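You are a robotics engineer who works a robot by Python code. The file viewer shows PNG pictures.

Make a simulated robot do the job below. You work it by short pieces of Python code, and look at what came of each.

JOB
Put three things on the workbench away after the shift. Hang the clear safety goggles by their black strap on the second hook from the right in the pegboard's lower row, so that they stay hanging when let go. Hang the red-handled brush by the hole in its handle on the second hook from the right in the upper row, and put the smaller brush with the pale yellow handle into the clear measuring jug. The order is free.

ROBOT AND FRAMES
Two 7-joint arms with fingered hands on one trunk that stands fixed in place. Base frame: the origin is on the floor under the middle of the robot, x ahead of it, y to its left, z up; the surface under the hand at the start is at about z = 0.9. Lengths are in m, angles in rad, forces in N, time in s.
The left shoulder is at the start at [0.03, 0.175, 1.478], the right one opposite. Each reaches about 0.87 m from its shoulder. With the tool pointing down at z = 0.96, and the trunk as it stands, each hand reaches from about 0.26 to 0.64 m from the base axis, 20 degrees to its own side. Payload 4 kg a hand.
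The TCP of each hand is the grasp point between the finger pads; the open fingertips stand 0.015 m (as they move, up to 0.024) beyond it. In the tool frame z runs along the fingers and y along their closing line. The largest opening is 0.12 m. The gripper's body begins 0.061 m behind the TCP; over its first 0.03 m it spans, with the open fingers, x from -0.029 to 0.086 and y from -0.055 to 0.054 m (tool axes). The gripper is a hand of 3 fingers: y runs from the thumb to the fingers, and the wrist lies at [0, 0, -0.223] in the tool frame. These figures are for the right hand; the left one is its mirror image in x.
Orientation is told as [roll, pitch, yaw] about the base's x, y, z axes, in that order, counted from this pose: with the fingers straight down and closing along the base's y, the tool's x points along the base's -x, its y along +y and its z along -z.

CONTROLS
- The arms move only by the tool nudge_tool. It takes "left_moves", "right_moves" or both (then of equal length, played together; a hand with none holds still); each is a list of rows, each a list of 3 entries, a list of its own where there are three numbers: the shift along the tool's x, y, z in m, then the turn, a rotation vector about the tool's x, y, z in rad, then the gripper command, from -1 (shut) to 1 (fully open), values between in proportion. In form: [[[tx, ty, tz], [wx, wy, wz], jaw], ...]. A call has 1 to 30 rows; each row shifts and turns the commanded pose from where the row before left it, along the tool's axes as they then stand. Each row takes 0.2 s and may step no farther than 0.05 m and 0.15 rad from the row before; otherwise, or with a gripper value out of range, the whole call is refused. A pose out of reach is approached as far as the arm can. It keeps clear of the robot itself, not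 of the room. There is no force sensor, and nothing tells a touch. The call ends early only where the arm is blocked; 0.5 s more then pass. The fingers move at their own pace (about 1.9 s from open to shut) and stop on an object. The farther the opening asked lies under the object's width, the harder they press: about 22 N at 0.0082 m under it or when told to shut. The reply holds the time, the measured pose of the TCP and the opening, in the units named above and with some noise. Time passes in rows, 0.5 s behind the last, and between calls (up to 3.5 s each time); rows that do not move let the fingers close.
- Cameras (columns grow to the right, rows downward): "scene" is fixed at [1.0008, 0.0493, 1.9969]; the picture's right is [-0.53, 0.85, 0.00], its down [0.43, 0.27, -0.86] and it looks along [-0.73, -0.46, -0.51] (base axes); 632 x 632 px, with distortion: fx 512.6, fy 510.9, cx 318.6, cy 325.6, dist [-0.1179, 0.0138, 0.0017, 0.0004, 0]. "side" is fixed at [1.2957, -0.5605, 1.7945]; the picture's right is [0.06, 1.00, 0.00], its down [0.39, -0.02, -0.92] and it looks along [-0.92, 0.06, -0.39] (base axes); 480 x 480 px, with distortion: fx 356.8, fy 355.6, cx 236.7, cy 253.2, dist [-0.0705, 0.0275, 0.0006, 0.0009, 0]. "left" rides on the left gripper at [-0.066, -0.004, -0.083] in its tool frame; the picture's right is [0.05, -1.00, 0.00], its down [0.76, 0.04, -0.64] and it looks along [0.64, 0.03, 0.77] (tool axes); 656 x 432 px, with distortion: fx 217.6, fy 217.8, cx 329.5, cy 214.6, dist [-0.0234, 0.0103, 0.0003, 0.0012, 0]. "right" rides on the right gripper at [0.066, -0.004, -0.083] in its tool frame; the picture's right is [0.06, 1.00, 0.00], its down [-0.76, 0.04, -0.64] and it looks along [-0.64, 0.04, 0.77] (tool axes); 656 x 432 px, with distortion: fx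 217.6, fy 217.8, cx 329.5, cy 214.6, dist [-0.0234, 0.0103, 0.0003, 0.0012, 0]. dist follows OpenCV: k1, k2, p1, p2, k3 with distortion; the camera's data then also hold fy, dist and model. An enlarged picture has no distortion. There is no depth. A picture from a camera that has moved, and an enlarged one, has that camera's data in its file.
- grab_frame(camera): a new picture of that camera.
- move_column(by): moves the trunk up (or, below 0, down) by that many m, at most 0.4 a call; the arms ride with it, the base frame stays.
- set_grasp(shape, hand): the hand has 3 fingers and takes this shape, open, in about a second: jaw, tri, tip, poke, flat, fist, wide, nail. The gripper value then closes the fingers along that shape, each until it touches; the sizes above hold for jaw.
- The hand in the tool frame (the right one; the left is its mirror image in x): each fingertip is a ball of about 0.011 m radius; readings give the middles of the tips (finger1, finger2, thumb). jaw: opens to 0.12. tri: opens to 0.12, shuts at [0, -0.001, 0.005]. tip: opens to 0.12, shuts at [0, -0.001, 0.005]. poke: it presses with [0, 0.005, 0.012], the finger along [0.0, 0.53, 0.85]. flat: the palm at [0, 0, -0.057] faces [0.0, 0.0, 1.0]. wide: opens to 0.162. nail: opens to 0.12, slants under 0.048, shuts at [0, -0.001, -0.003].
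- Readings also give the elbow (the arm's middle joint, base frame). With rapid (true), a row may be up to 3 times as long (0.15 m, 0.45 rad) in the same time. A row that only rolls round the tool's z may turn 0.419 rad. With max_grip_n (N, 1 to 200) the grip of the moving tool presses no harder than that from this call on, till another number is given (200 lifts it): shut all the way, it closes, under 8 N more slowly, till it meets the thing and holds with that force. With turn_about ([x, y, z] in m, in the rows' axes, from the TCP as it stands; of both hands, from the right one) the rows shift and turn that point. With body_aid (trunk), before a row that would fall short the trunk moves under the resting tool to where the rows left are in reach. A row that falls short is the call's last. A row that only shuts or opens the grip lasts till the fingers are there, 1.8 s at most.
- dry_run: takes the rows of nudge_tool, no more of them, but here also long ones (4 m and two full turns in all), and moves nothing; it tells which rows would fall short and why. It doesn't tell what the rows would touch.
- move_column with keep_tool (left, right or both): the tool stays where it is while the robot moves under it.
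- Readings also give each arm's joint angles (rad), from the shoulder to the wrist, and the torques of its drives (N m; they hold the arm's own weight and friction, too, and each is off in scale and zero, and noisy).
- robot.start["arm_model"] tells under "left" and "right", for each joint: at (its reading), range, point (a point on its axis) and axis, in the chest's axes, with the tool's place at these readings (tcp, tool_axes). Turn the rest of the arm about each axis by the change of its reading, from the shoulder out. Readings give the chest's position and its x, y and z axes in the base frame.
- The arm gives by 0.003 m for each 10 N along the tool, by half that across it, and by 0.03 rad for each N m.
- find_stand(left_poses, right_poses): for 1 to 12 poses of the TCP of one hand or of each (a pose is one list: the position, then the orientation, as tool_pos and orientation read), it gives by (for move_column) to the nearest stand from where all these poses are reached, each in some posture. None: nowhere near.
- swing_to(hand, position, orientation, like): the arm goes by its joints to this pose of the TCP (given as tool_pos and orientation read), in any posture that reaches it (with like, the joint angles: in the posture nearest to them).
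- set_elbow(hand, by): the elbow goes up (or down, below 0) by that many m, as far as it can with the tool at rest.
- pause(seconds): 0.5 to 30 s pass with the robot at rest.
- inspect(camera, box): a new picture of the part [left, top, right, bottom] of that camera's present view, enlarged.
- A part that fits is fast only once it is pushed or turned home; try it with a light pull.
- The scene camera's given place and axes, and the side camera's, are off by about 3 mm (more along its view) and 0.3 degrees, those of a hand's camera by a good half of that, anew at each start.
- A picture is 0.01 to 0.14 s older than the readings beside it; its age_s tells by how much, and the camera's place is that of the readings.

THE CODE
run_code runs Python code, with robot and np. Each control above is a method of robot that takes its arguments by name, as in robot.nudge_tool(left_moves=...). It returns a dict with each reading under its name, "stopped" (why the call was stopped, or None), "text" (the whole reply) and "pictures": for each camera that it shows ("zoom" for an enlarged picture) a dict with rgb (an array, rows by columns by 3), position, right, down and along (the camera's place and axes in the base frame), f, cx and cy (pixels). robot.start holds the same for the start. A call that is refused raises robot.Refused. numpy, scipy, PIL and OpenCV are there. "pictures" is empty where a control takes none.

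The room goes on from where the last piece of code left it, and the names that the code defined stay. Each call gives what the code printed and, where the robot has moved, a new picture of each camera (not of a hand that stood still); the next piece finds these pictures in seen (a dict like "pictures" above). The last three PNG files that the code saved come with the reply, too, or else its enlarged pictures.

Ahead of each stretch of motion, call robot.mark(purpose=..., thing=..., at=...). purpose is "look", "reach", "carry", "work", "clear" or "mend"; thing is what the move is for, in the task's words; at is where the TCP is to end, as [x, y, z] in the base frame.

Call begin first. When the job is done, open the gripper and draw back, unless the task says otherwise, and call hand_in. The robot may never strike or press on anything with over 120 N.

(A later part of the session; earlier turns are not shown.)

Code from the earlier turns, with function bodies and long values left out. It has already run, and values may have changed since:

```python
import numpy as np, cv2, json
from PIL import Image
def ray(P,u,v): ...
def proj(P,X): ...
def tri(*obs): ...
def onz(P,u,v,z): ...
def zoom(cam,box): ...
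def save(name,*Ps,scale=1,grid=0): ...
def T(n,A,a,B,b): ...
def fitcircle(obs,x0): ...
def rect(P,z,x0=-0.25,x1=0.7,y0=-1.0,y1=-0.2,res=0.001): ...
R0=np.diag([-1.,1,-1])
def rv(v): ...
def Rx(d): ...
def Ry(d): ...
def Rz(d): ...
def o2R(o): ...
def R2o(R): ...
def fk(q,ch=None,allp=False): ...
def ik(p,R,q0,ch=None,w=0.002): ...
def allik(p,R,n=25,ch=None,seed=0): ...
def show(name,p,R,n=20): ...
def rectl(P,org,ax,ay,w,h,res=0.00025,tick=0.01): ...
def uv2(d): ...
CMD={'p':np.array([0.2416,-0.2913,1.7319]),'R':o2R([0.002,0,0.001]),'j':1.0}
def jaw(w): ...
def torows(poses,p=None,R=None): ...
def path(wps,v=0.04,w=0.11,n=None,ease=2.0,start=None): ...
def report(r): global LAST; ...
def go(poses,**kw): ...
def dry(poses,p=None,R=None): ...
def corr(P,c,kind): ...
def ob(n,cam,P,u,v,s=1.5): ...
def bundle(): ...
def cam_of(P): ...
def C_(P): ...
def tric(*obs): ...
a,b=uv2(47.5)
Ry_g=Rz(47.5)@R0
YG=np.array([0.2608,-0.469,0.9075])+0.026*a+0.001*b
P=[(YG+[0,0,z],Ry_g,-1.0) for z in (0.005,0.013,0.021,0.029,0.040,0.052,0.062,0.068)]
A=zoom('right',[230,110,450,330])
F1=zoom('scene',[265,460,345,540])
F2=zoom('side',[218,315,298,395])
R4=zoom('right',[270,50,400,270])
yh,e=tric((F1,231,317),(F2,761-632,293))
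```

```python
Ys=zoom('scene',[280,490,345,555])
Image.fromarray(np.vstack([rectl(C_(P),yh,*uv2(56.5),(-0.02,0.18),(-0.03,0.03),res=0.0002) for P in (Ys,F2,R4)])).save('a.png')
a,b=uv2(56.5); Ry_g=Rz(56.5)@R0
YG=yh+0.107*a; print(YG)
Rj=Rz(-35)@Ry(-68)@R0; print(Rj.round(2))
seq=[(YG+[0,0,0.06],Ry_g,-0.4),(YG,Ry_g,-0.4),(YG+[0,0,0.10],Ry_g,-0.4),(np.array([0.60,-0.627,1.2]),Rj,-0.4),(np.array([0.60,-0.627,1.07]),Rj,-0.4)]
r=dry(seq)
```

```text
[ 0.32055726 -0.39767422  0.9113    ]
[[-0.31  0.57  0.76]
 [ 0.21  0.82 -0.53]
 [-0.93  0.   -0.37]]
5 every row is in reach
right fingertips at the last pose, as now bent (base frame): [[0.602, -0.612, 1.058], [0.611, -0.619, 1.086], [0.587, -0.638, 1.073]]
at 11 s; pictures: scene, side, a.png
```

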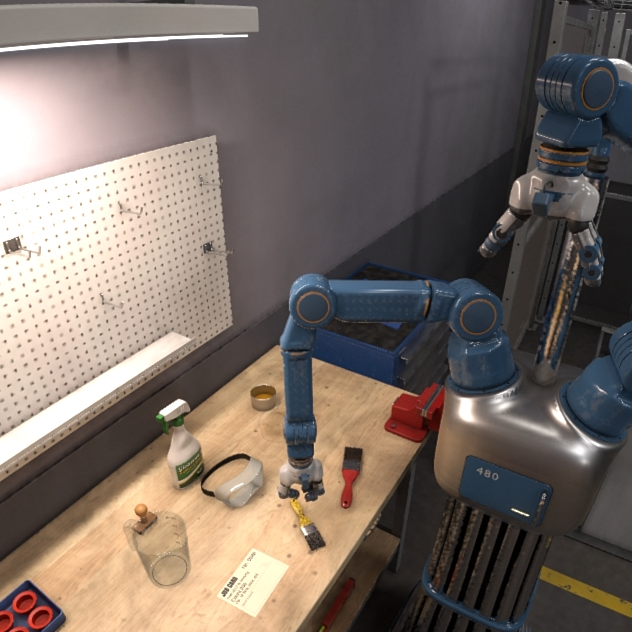

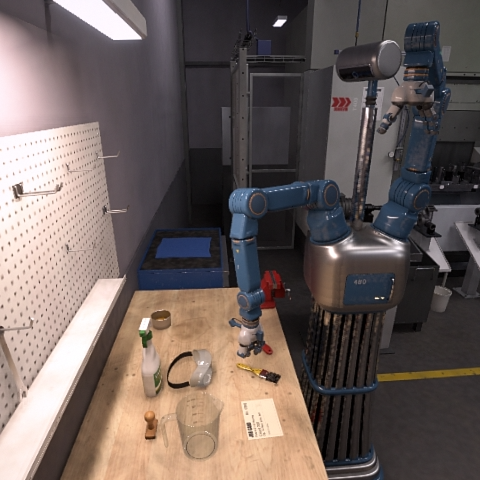

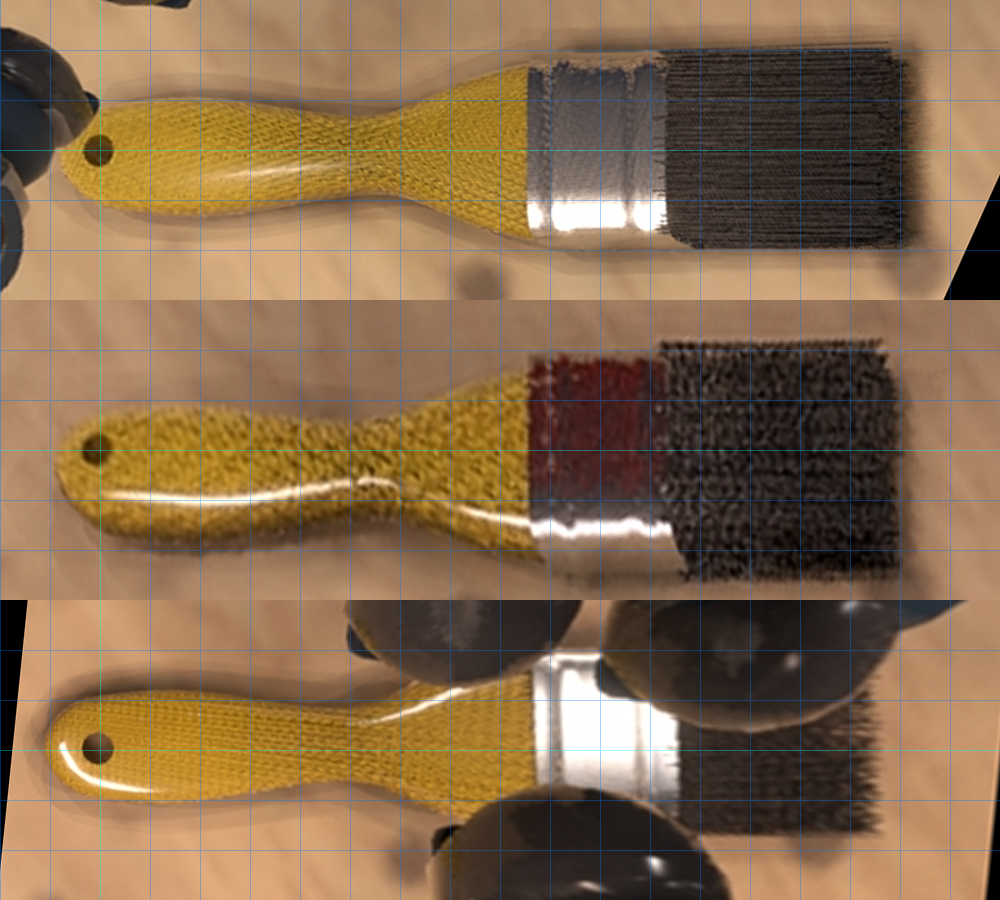

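```python
YG=yh+0.107*a+0.001*b; YG[2]=0.924
robot.mark(purpose='mend',thing='smaller brush with the pale yellow handle',at=YG.round(4).tolist())
r=robot.set_grasp(shape='jaw',hand='right'); report(r); CMD['j']=1.0
P=path([(YG+[0,0,0.016],Ry_g,jaw(0.052))],v=0.018,ease=2.0)
print(len(P))
P=[(p,R,jaw(0.052)) for p,R,j in P]
r=go(P,max_grip_n=16)
A=zoom('right',[200,60,480,300]); F1=zoom('scene',[275,480,355,560]); F2=zoom('side',[228,325,298,395])
save('a.png',A); save('c.png',F1,F2)
```

```text
t 12.2 stopped None pos [ 0.2783 -0.4483  0.9769] ori [0.002, 0.003, 0.832] w 0.1193
  err [0.0007 0.0009 0.0014] [-0.0009  0.0035  0.003 ] q [0.939, 1.105, -0.024, 1.763, -1.637, 0.183, -1.737] tq [-3.64, -19.31, 0.92, -0.47, 0.01, 0.03, -0.04]
  tips [[0.0155, 0.0614, 0.0086], [-0.015, 0.0641, 0.0083], [-0.0003, -0.0683, 0.0051]] elbow [0.214, -0.4512, 1.5045] chest [0.0009, -0.001, 1.4774]
7
t 14.1 stopped None pos [ 0.3204 -0.3973  0.9402] ori [-0.001, -0.002, 0.983] w 0.049
  err [ 0.0007 -0.0002  0.0002] [ 0.0011 -0.0019 -0.0031] q [0.827, 1.244, -0.002, 1.677, -1.754, 0.236, -1.653] tq [-3.91, -19.38, 1.2, -0.17, -0.03, 0.01, 0.0]
  tips [[0.0154, 0.035, 0.0042], [-0.014, 0.0338, 0.0044], [0.0002, -0.0347, 0.0037]] elbow [0.2488, -0.4241, 1.4643] chest [0.0009, -0.001, 1.4774]
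at 14 s; pictures: scene, right, side, a.png, c.png
```

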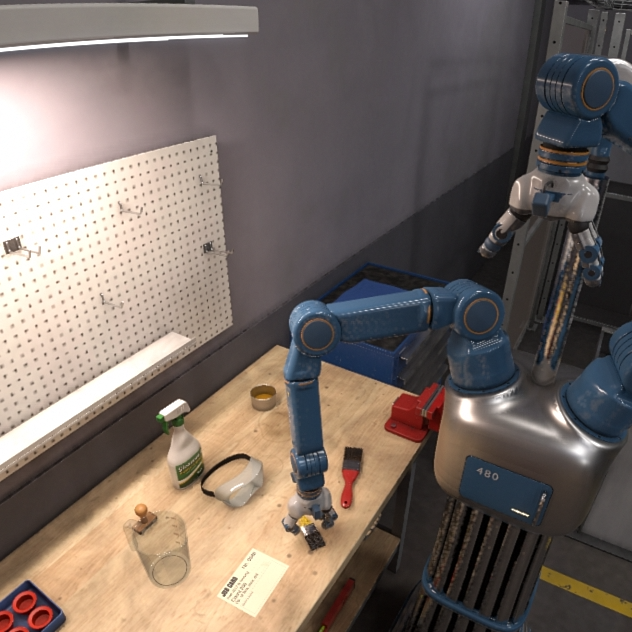

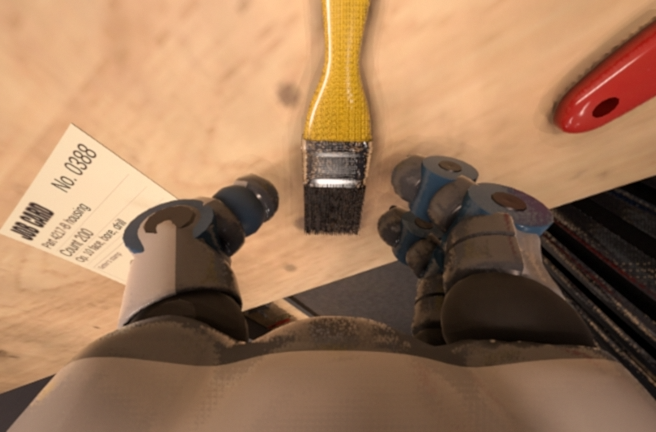

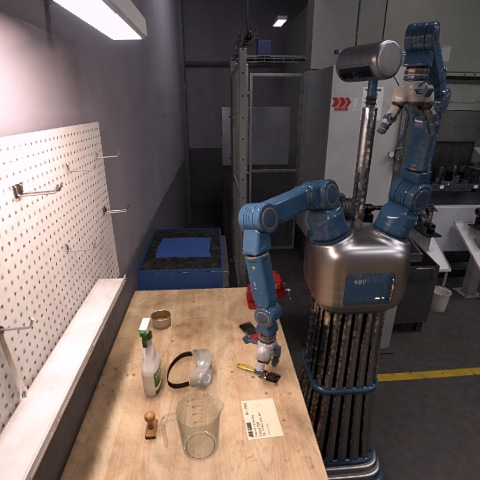

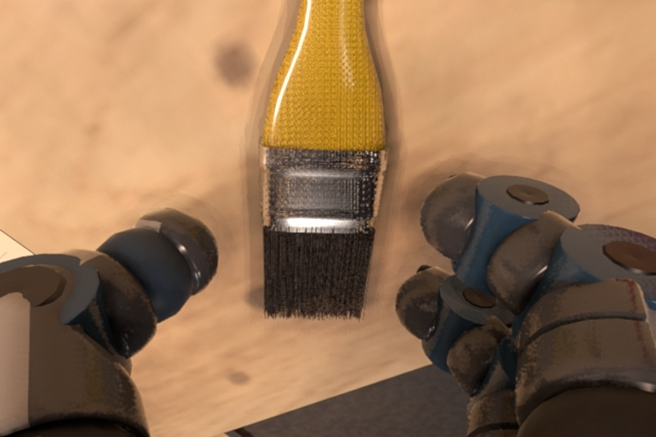

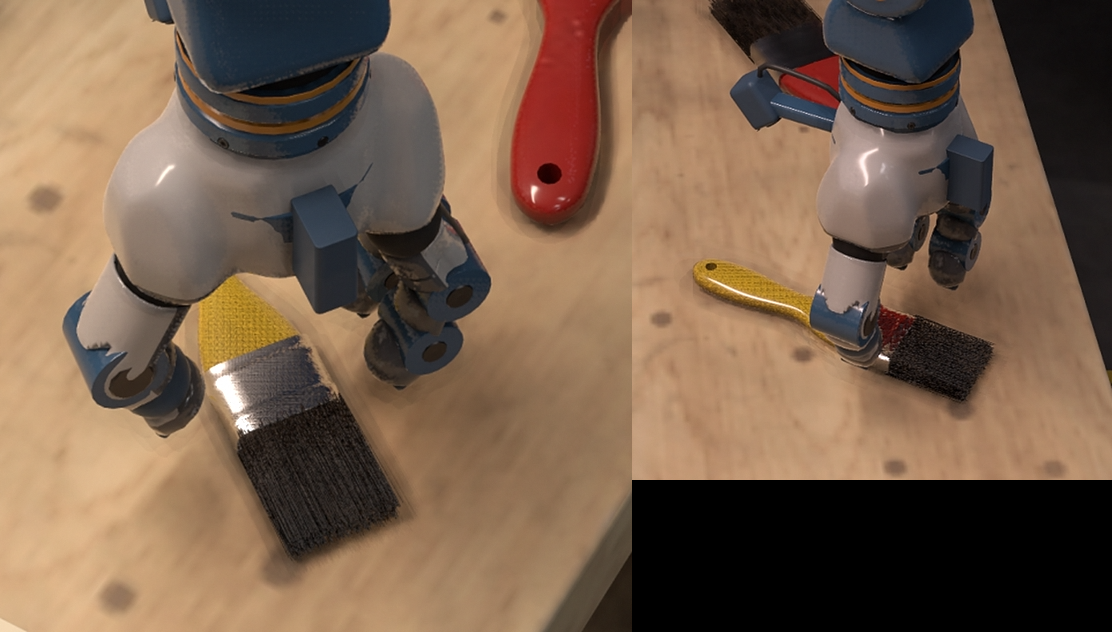

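```python
YG=yh+0.106*a+0.0005*b; YG[2]=0.9148
robot.mark(purpose='mend',thing='smaller brush with the pale yellow handle',at=YG.round(4).tolist())
P=path([(YG,Ry_g,jaw(0.052))],v=0.010,ease=2.0)
r=go(P+[P[-1]])
r=go([(YG,Ry_g,-1.0)],max_grip_n=16)
A=zoom('right',[200,60,480,300]); F1=zoom('scene',[275,490,355,570]); F2=zoom('side',[228,330,298,400])
save('a.png',A); save('c.png',F1,F2)
```

```text
t 15.4 stopped None pos [ 0.3206 -0.3984  0.9177] ori [-0.003, -0.002, 0.983] w 0.0521
  err [ 0.001  -0.0002  0.0029] [ 0.     -0.0036 -0.0031] q [0.845, 1.311, 0.002, 1.6, -1.744, 0.232, -1.681] tq [-3.33, -16.73, 0.46, -0.68, 0.09, 0.19, -0.04]
  tips [[0.0151, 0.0364, 0.0035], [-0.0153, 0.0358, 0.0042], [0.0, -0.038, 0.0037]] elbow [0.2493, -0.4244, 1.4405] chest [0.0001, 0.0006, 1.476]
t 16.1 stopped None pos [ 0.3223 -0.4004  0.9174] ori [-0.01, -0.001, 0.984] w 0.0419
  err [ 0.0027 -0.0022  0.0026] [-0.0047 -0.0089 -0.0021] q [0.846, 1.309, 0.003, 1.6, -1.758, 0.234, -1.67] tq [-2.68, -15.9, 0.76, 0.59, 0.07, 0.19, -0.01]
  tips [[0.0147, 0.0318, 0.0046], [-0.0153, 0.0317, 0.0053], [0.0006, -0.0334, 0.0032]] elbow [0.2483, -0.4272, 1.4406] chest [0.0005, 0.0001, 1.4759]
at 16 s; pictures: scene, right, side, a.png, c.png
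```

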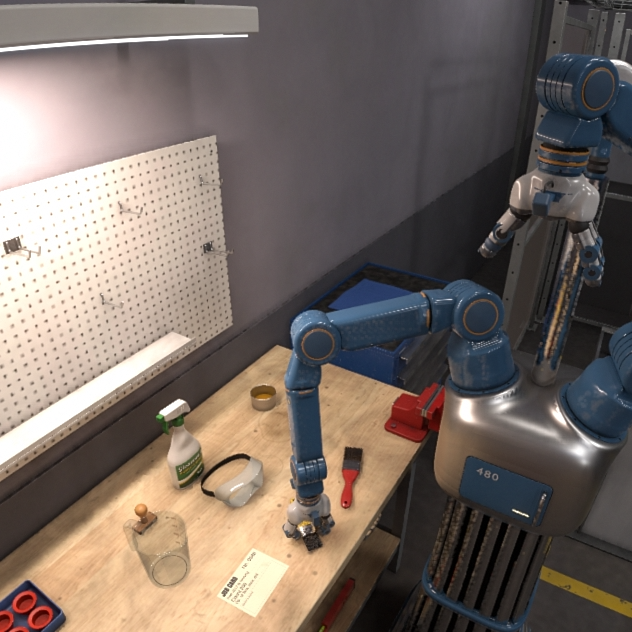

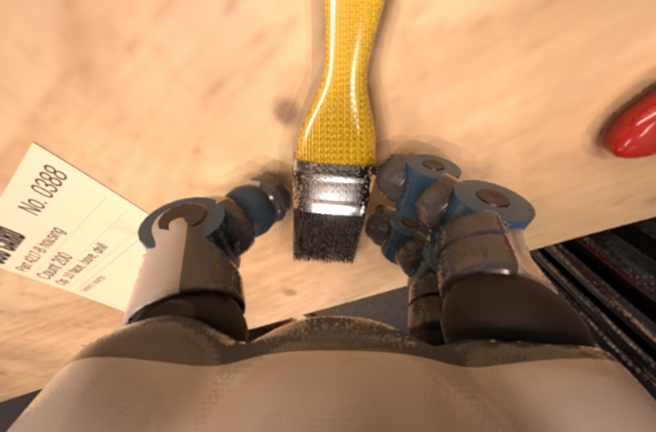

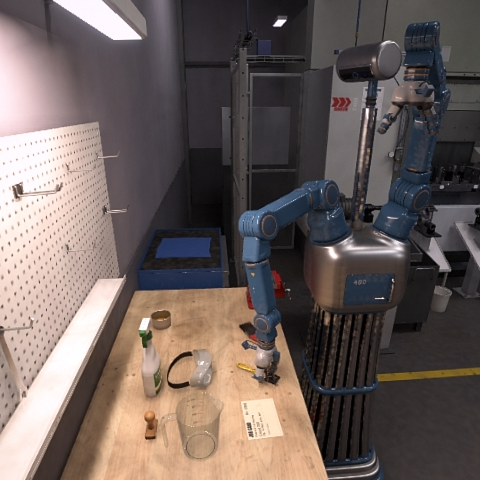

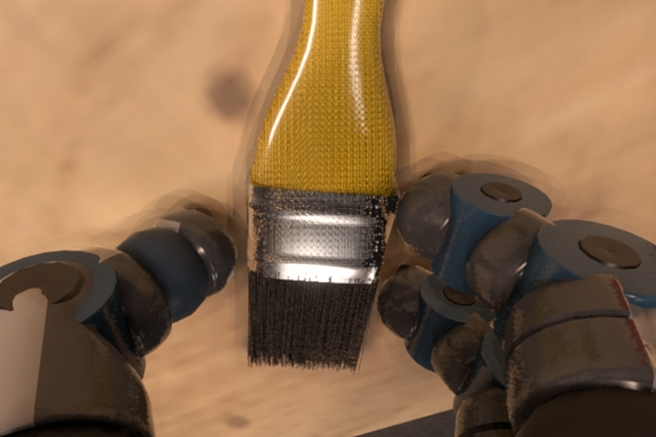

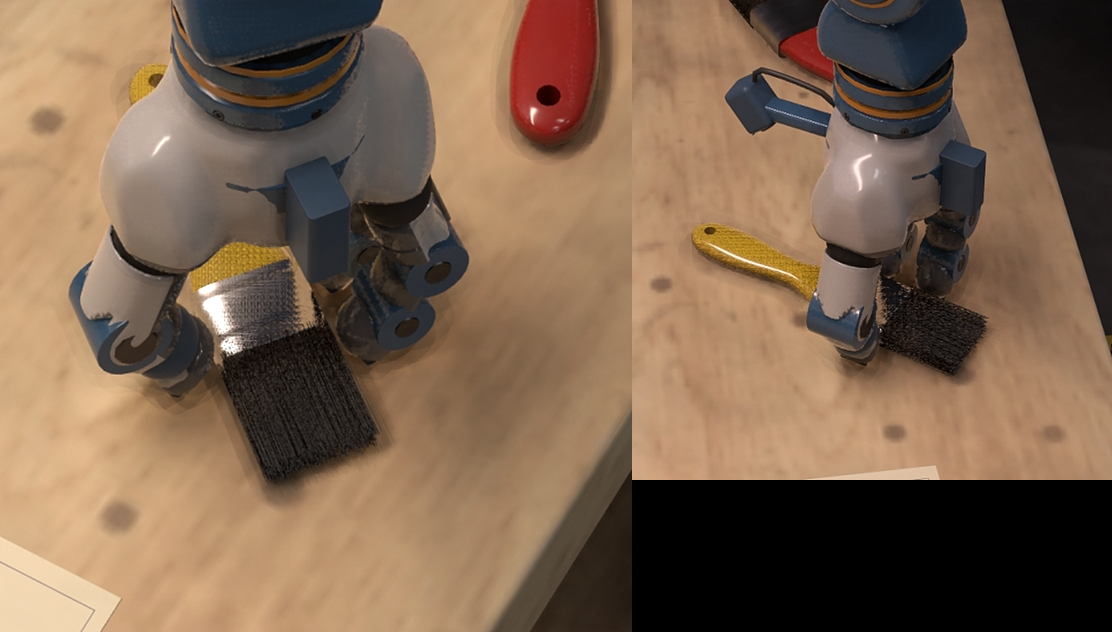

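```python
YG[2]=0.9163
r=go([(YG.copy(),Ry_g,-1.0)]*4,max_grip_n=200)
A=zoom('right',[200,60,480,300]); F1=zoom('scene',[275,490,355,570]); F2=zoom('side',[228,330,298,400])
save('a.png',A); save('c.png',F1,F2)
```

```text
t 17.6 stopped None pos [ 0.3198 -0.3998  0.9197] ori [-0.008, 0.001, 0.982] w 0.032
  err [ 0.0002 -0.0016  0.0034] [-0.0053 -0.0061 -0.0041] q [0.845, 1.3, 0.003, 1.613, -1.759, 0.237, -1.663] tq [-3.49, -15.39, 1.41, -0.81, -0.11, -0.14, -0.03]
  tips [[0.0152, 0.0247, 0.0043], [-0.0151, 0.0229, 0.0029], [0.0001, -0.0232, 0.0016]] elbow [0.2502, -0.4243, 1.4438] chest [-0.001, 0.0014, 1.4768]
at 18 s; pictures: scene, right, side, a.png, c.png
```

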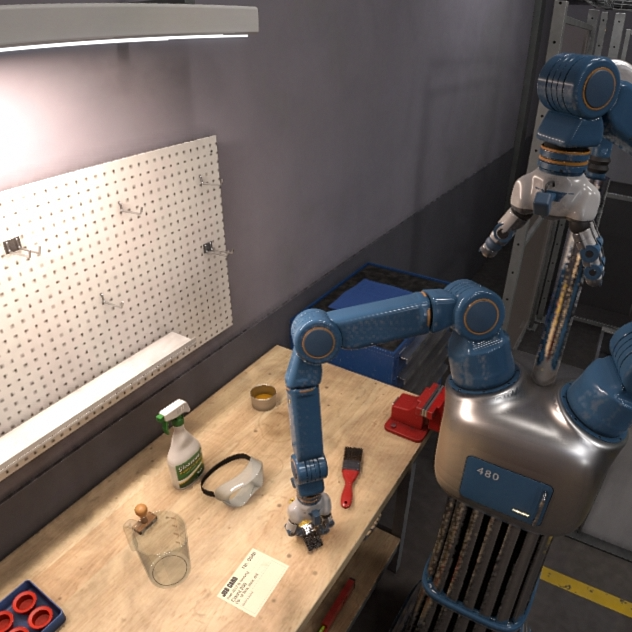

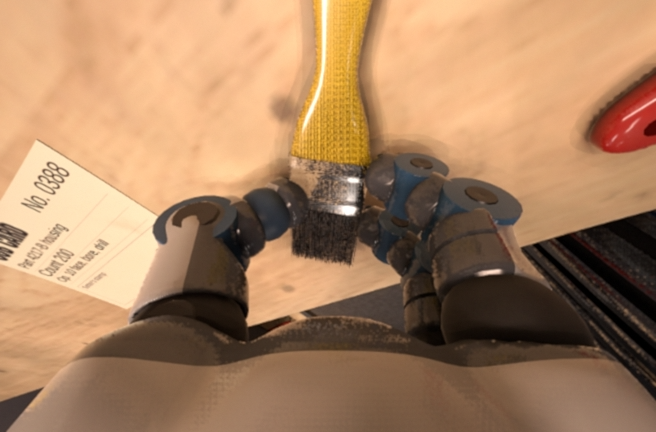

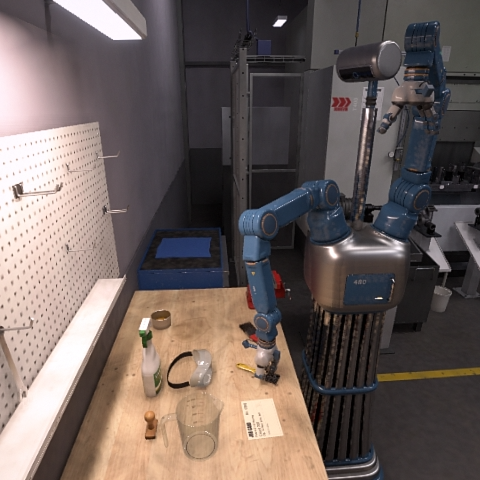

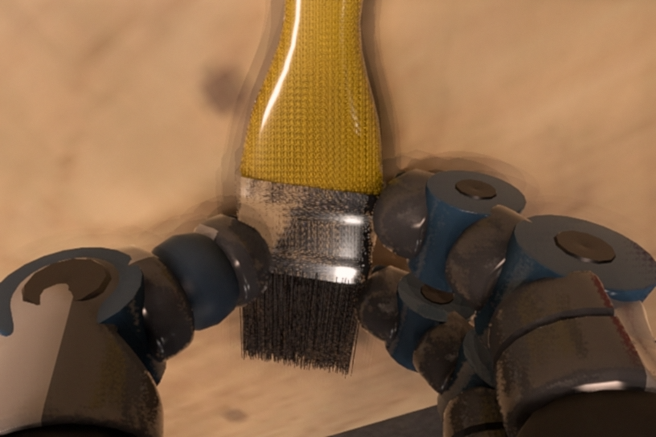

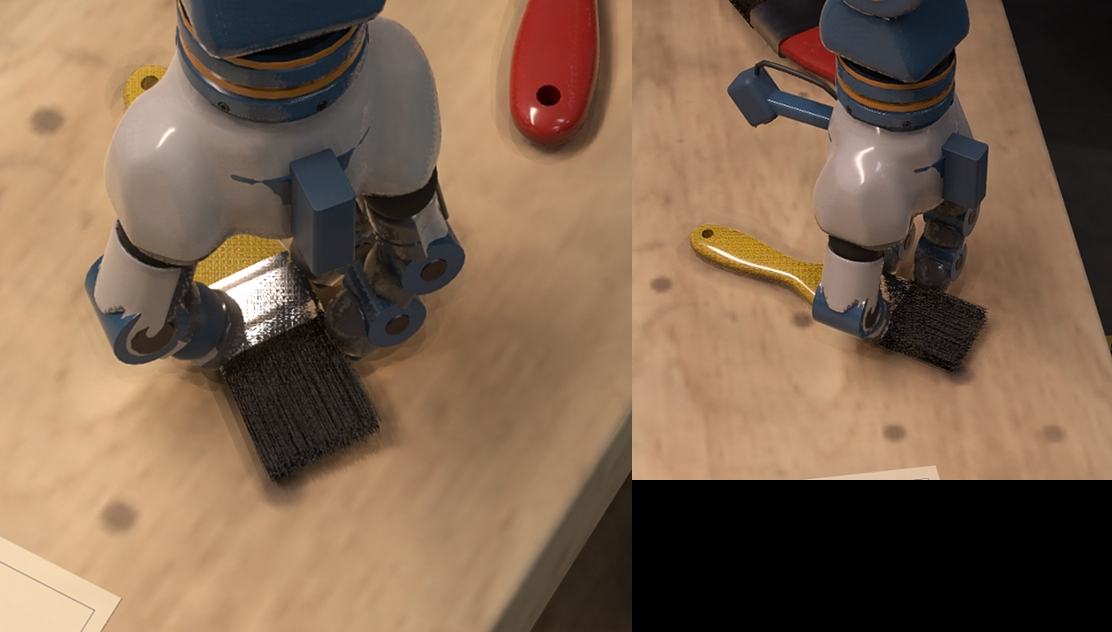

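```python
A=zoom('right',[250,130,420,280]); F1=zoom('scene',[283,505,338,560]); F2=zoom('side',[243,348,288,393])
save('a.png',A,scale=1.5); save('c.png',F1,F2)
r=robot.grab_frame(camera='right'); print(r['text'])
```

```text
taken
at 18 s; pictures: a.png, c.png
```

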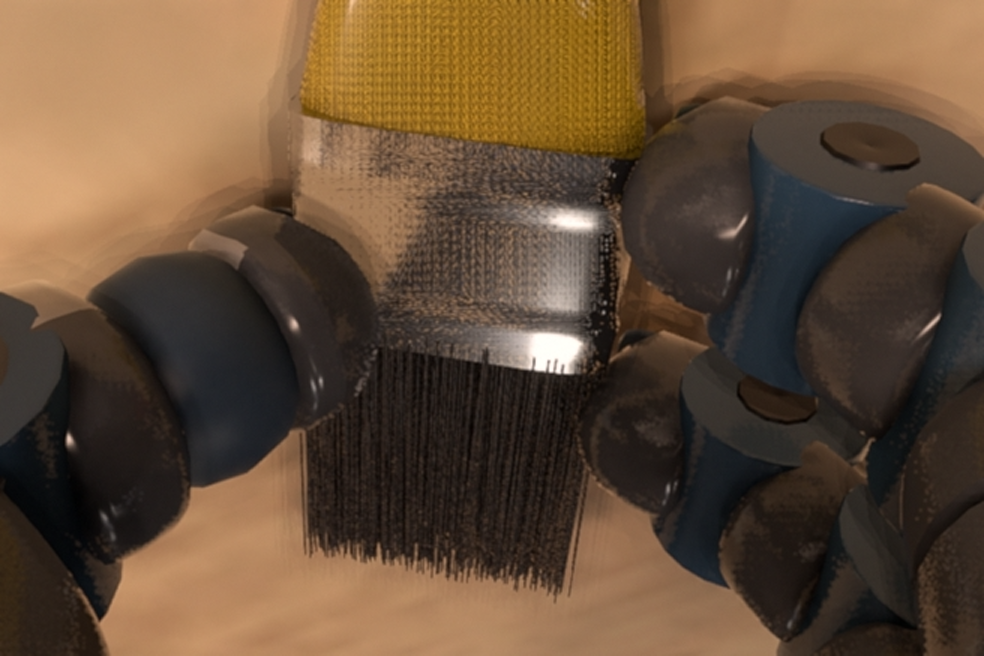

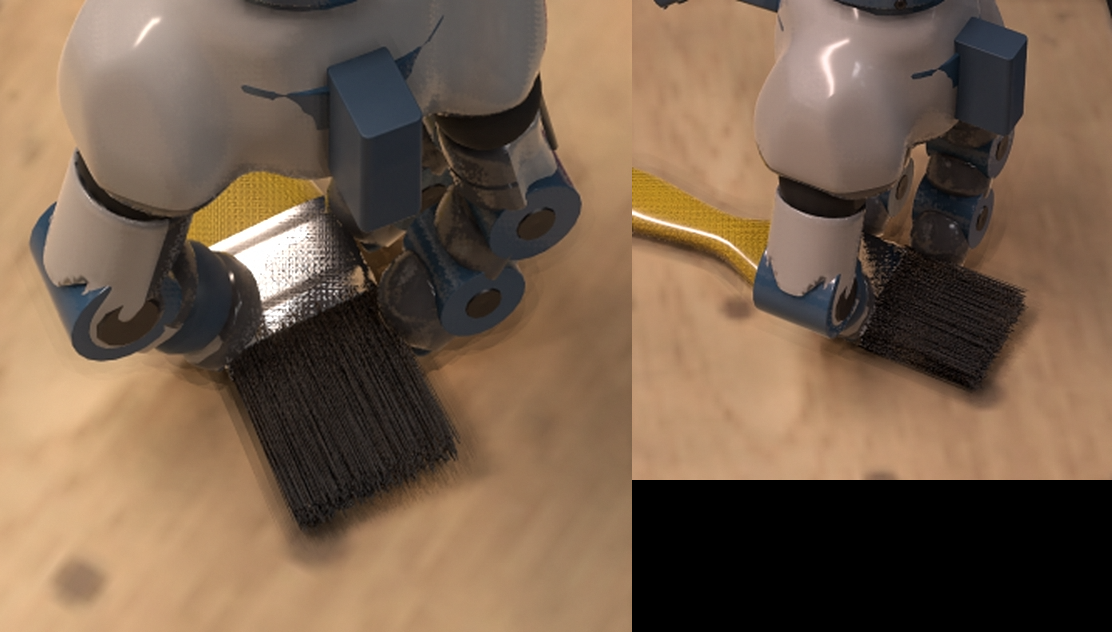

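```python
robot.mark(purpose='carry',thing='smaller brush with the pale yellow handle',at=[0.60,-0.627,1.07])
P=[(YG+[0,0,z],Ry_g,-1.0) for z in (0.002,0.005,0.008,0.012,0.016,0.019)]
r=go(P,max_grip_n=10)
A=zoom('right',[250,130,420,280]); F1=zoom('scene',[278,495,343,560]); F2=zoom('side',[232,340,288,396])
save('a.png',A,scale=1.5); save('c.png',F1,F2)
```

```text
t 19.3 stopped None pos [ 0.3209 -0.3979  0.936 ] ori [-0.004, 0.0, 0.984] w 0.0242
  err [0.0013 0.0003 0.0007] [-0.0022 -0.0033 -0.0021] q [0.836, 1.255, 0.003, 1.665, -1.758, 0.239, -1.658] tq [-4.35, -18.62, 1.16, -0.43, 0.07, 0.03, -0.07]
  tips [[0.0146, 0.0185, 0.0022], [-0.015, 0.0174, 0.0022], [0.0006, -0.0179, 0.0004]] elbow [0.2475, -0.428, 1.4595] chest [0.0, -0.0005, 1.4767]
at 20 s; pictures: scene, right, side, a.png, c.png
```

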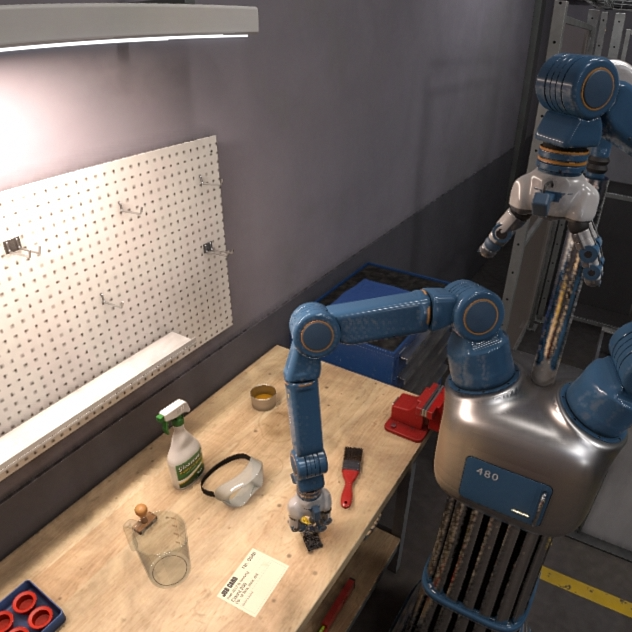

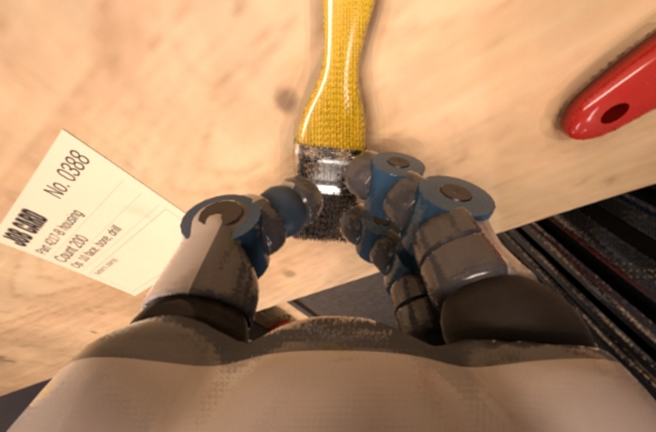

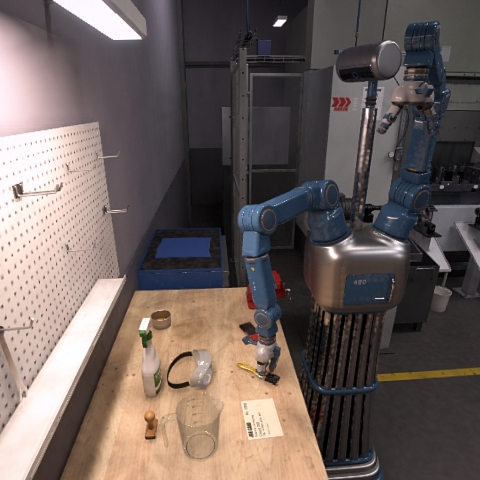

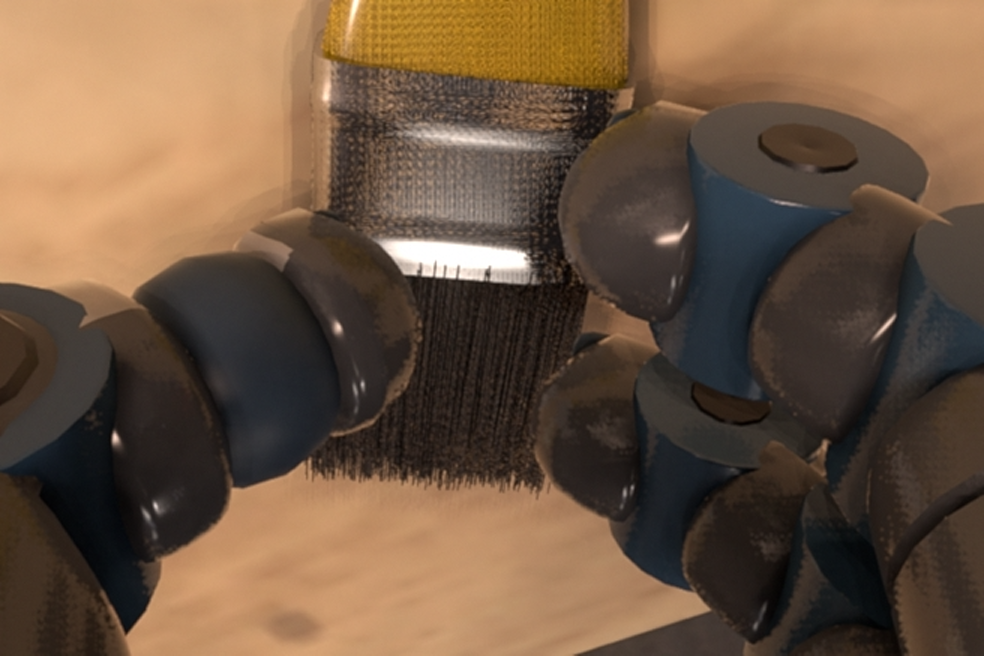

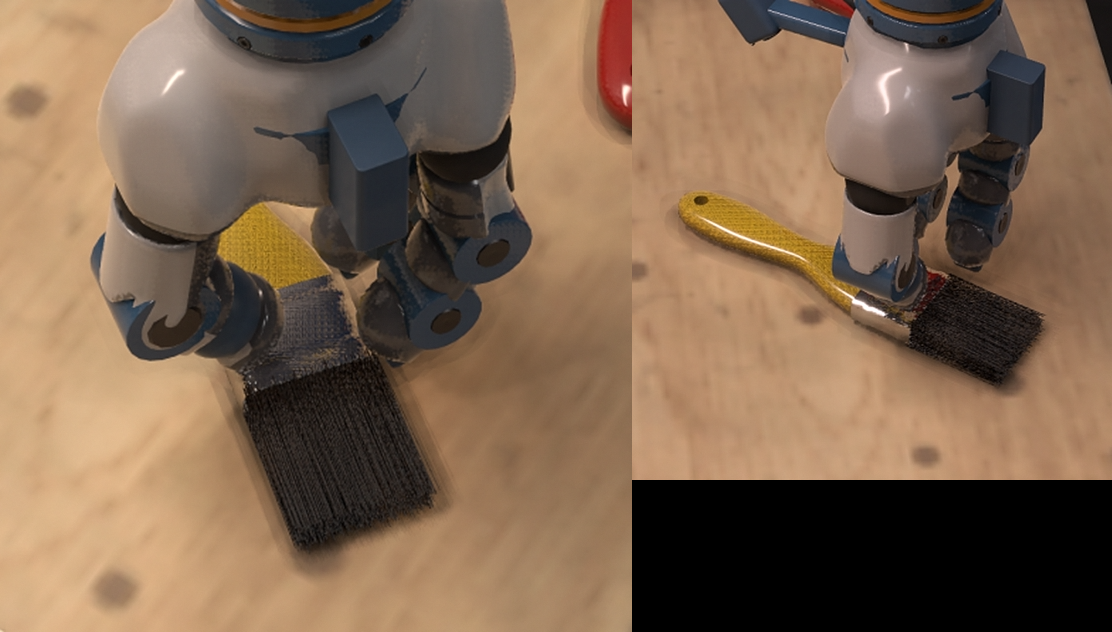

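```python
yh2=onz(C_(F2),701-632,200,0.9113); print(yh2)
pa=onz(C_(A),440/1.5,487/1.5,0.909); print('bristle end',pa, np.degrees(np.arctan2(*(pa-yh2)[[1,0]])))
robot.mark(purpose='mend',thing='smaller brush with the pale yellow handle',at=[float(YG[0]),float(YG[1]),0.906])
r=robot.set_grasp(shape='nail',hand='right'); report(r); CMD['j']=1.0
Ys=zoom('scene',[278,495,343,560]); R4=zoom('right',[250,0,420,280])
Image.fromarray(np.vstack([rectl(C_(P),yh2,*uv2(56.5),(-0.02,0.18),(-0.03,0.03),res=0.0002) for P in (Ys,F2,R4)])).save('a.png')
```

```text
[ 0.2581 -0.485   0.9113]
bristle end [ 0.3534 -0.3572  0.909 ] 53.288238591593064
t 20.9 stopped None pos [ 0.3208 -0.398   0.9359] ori [-0.004, 0.0, 0.984] w 0.1184
  err [0.0012 0.0002 0.0006] [-0.0022 -0.0033 -0.0021] q [0.836, 1.255, 0.003, 1.665, -1.756, 0.239, -1.66] tq [-4.27, -18.99, 1.17, -0.31, 0.02, 0.03, -0.03]
  tips [[0.0141, 0.0641, 0.0086], [-0.015, 0.0629, 0.0084], [-0.0003, -0.0667, 0.0048]] elbow [0.2461, -0.425, 1.4562] chest [0.0, -0.0006, 1.4767]
at 21 s; pictures: scene, right, side, a.png
```

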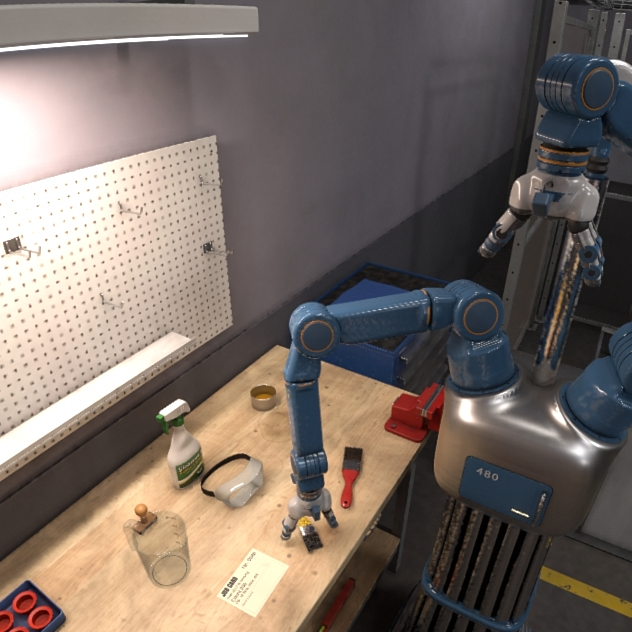

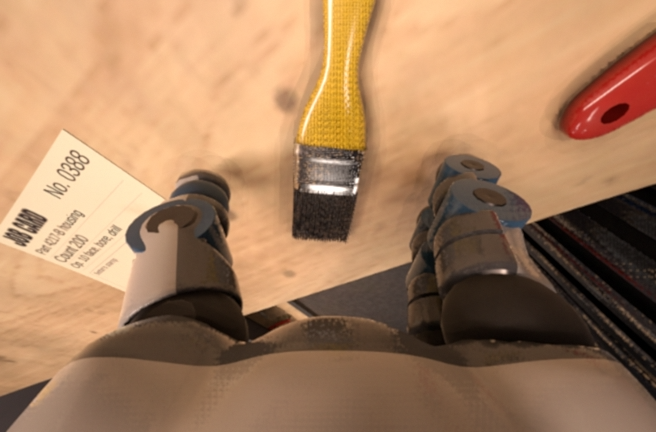

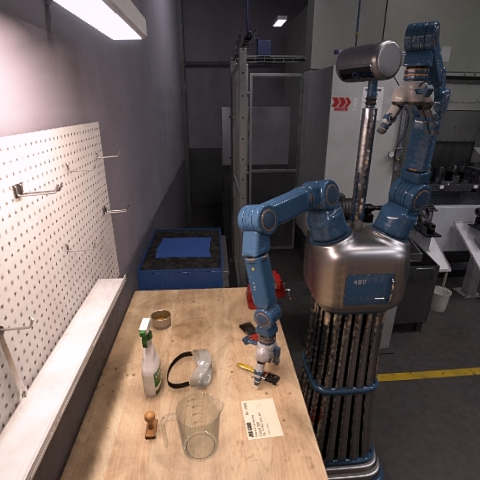

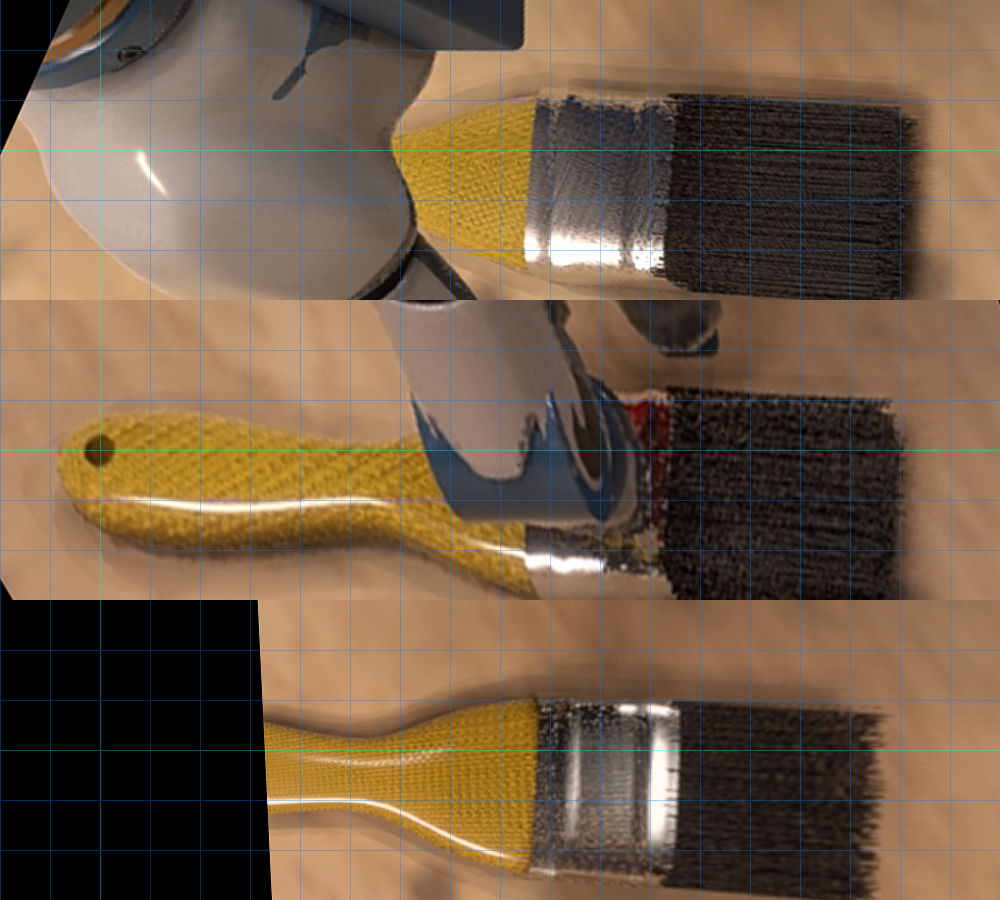

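```python
a,b=uv2(52.5); Ry_g=Rz(52.5)@R0
YG=yh2+0.100*a+0.0008*b+np.array([-0.001,0,0]); YG[2]=0.9055; print(YG)
robot.mark(purpose='mend',thing='smaller brush with the pale yellow handle',at=YG.round(4).tolist())
P=path([(YG+[0,0,0.026],Ry_g,jaw(0.045))],n=7)
P=[(p,R,jaw(0.045)) for p,R,j in P]
P+=[(YG+[0,0,z],Ry_g,jaw(0.045)) for z in (0.022,0.016,0.010,0.005,0.002,0,0)]
r=go(P,max_grip_n=200)
A=zoom('right',[230,110,450,300]); F1=zoom('scene',[278,500,343,565]); F2=zoom('side',[232,340,288,396])
save('a.png',A,scale=1.5); save('c.png',F1,F2)
```

```text
[ 0.31734146 -0.40517766  0.9055    ]
t 24.2 stopped None pos [ 0.3185 -0.4056  0.909 ] ori [-0.005, -0.001, 0.919] w 0.0445
  err [ 0.0012 -0.0004  0.0035] [-0.0022 -0.0046  0.0027] q [0.853, 1.333, -0.01, 1.564, -1.707, 0.216, -1.662] tq [-3.08, -16.72, 0.58, -0.26, -0.01, 0.19, 0.01]
  tips [[0.015, 0.0333, -0.0034], [-0.0151, 0.0328, -0.0046], [0.0004, -0.0332, -0.0045]] elbow [0.249, -0.4265, 1.4331] chest [-0.0005, 0.0007, 1.4767]
at 24 s; pictures: scene, right, side, a.png, c.png
```

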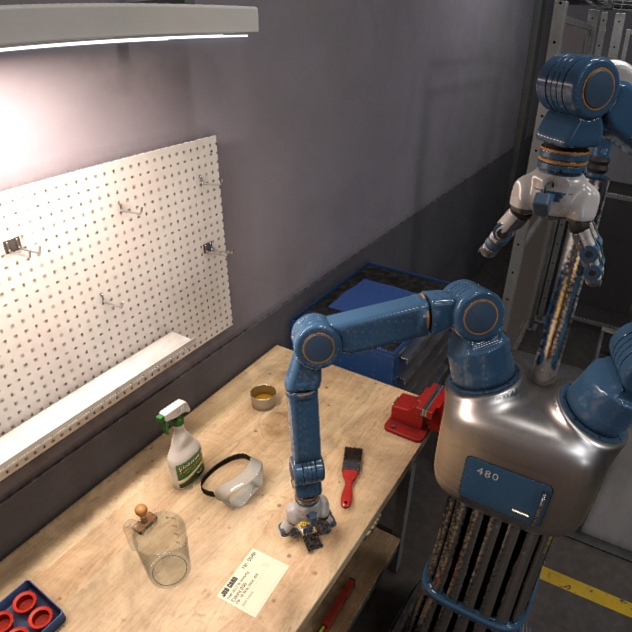

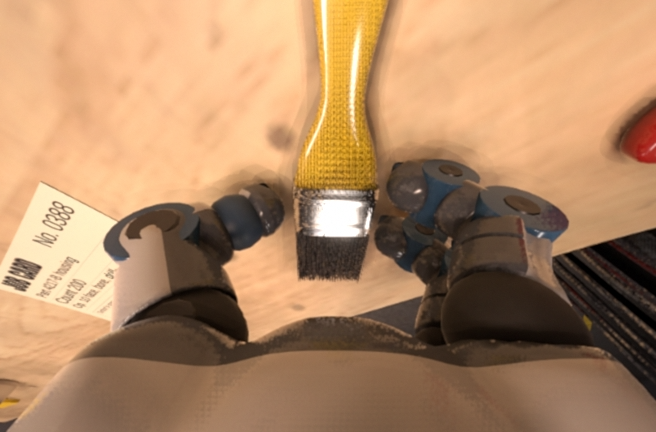

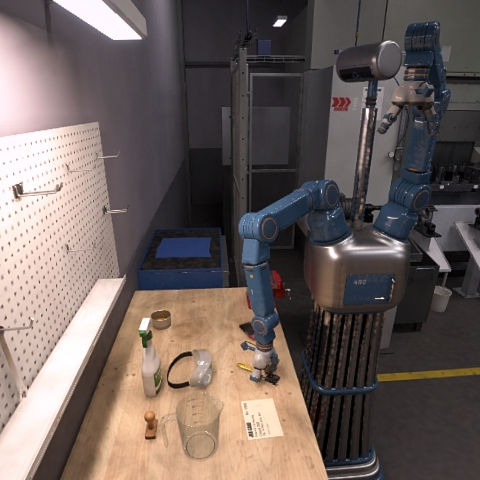

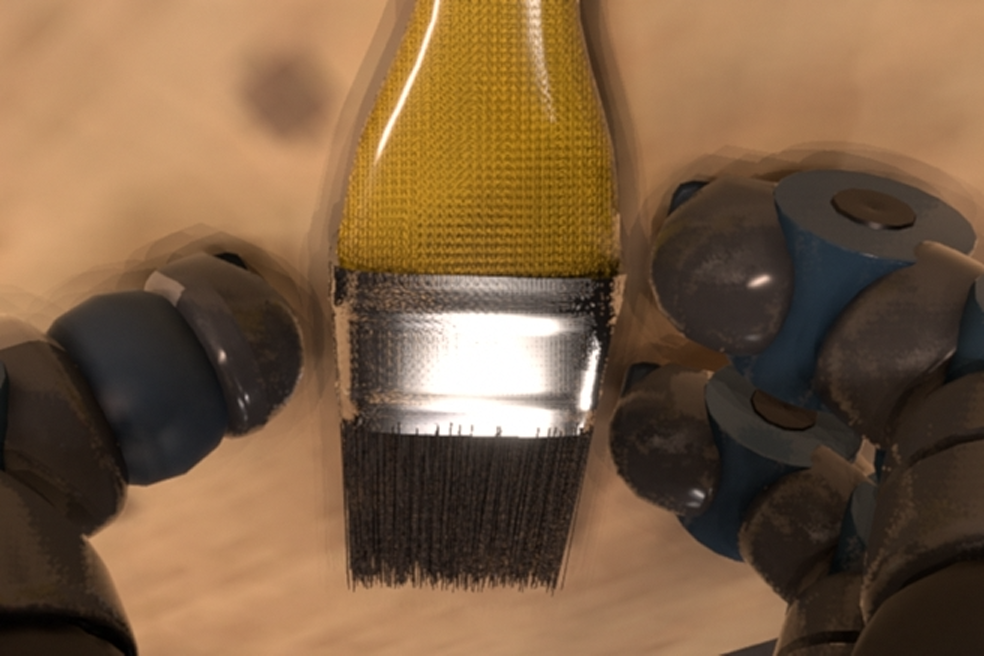

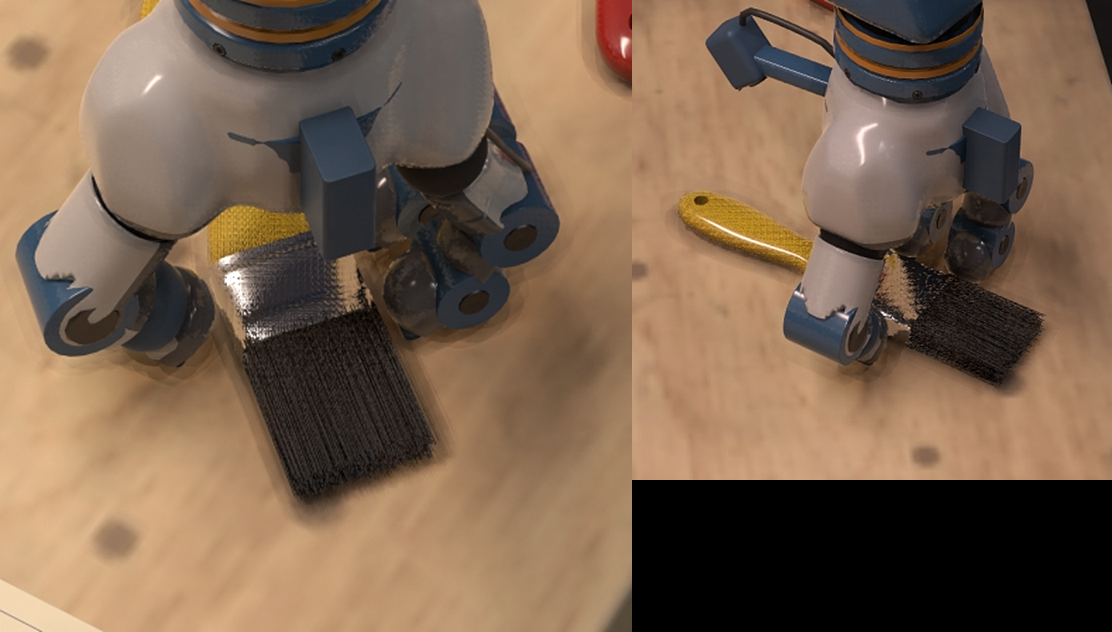

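```python
r=go([(YG.copy(),Ry_g,-1.0)]*2,max_grip_n=6)
A=zoom('right',[230,110,450,300]); F1=zoom('scene',[278,500,343,565]); F2=zoom('side',[232,340,288,396])
save('a.png',A,scale=1.5); save('c.png',F1,F2)
```

```text
t 25.5 stopped None pos [ 0.3201 -0.4069  0.9076] ori [-0.009, 0.001, 0.916] w 0.0345
  err [ 0.0028 -0.0017  0.0021] [-0.0063 -0.0065 -0.0003] q [0.853, 1.333, -0.01, 1.562, -1.705, 0.216, -1.665] tq [-2.91, -13.99, 0.44, 0.81, 0.19, 0.16, -0.06]
  tips [[0.0145, 0.0272, -0.0026], [-0.0151, 0.0275, -0.0043], [-0.0001, -0.0283, -0.0056]] elbow [0.249, -0.4265, 1.4331] chest [-0.0001, 0.0003, 1.4767]
at 26 s; pictures: scene, right, side, a.png, c.png
```

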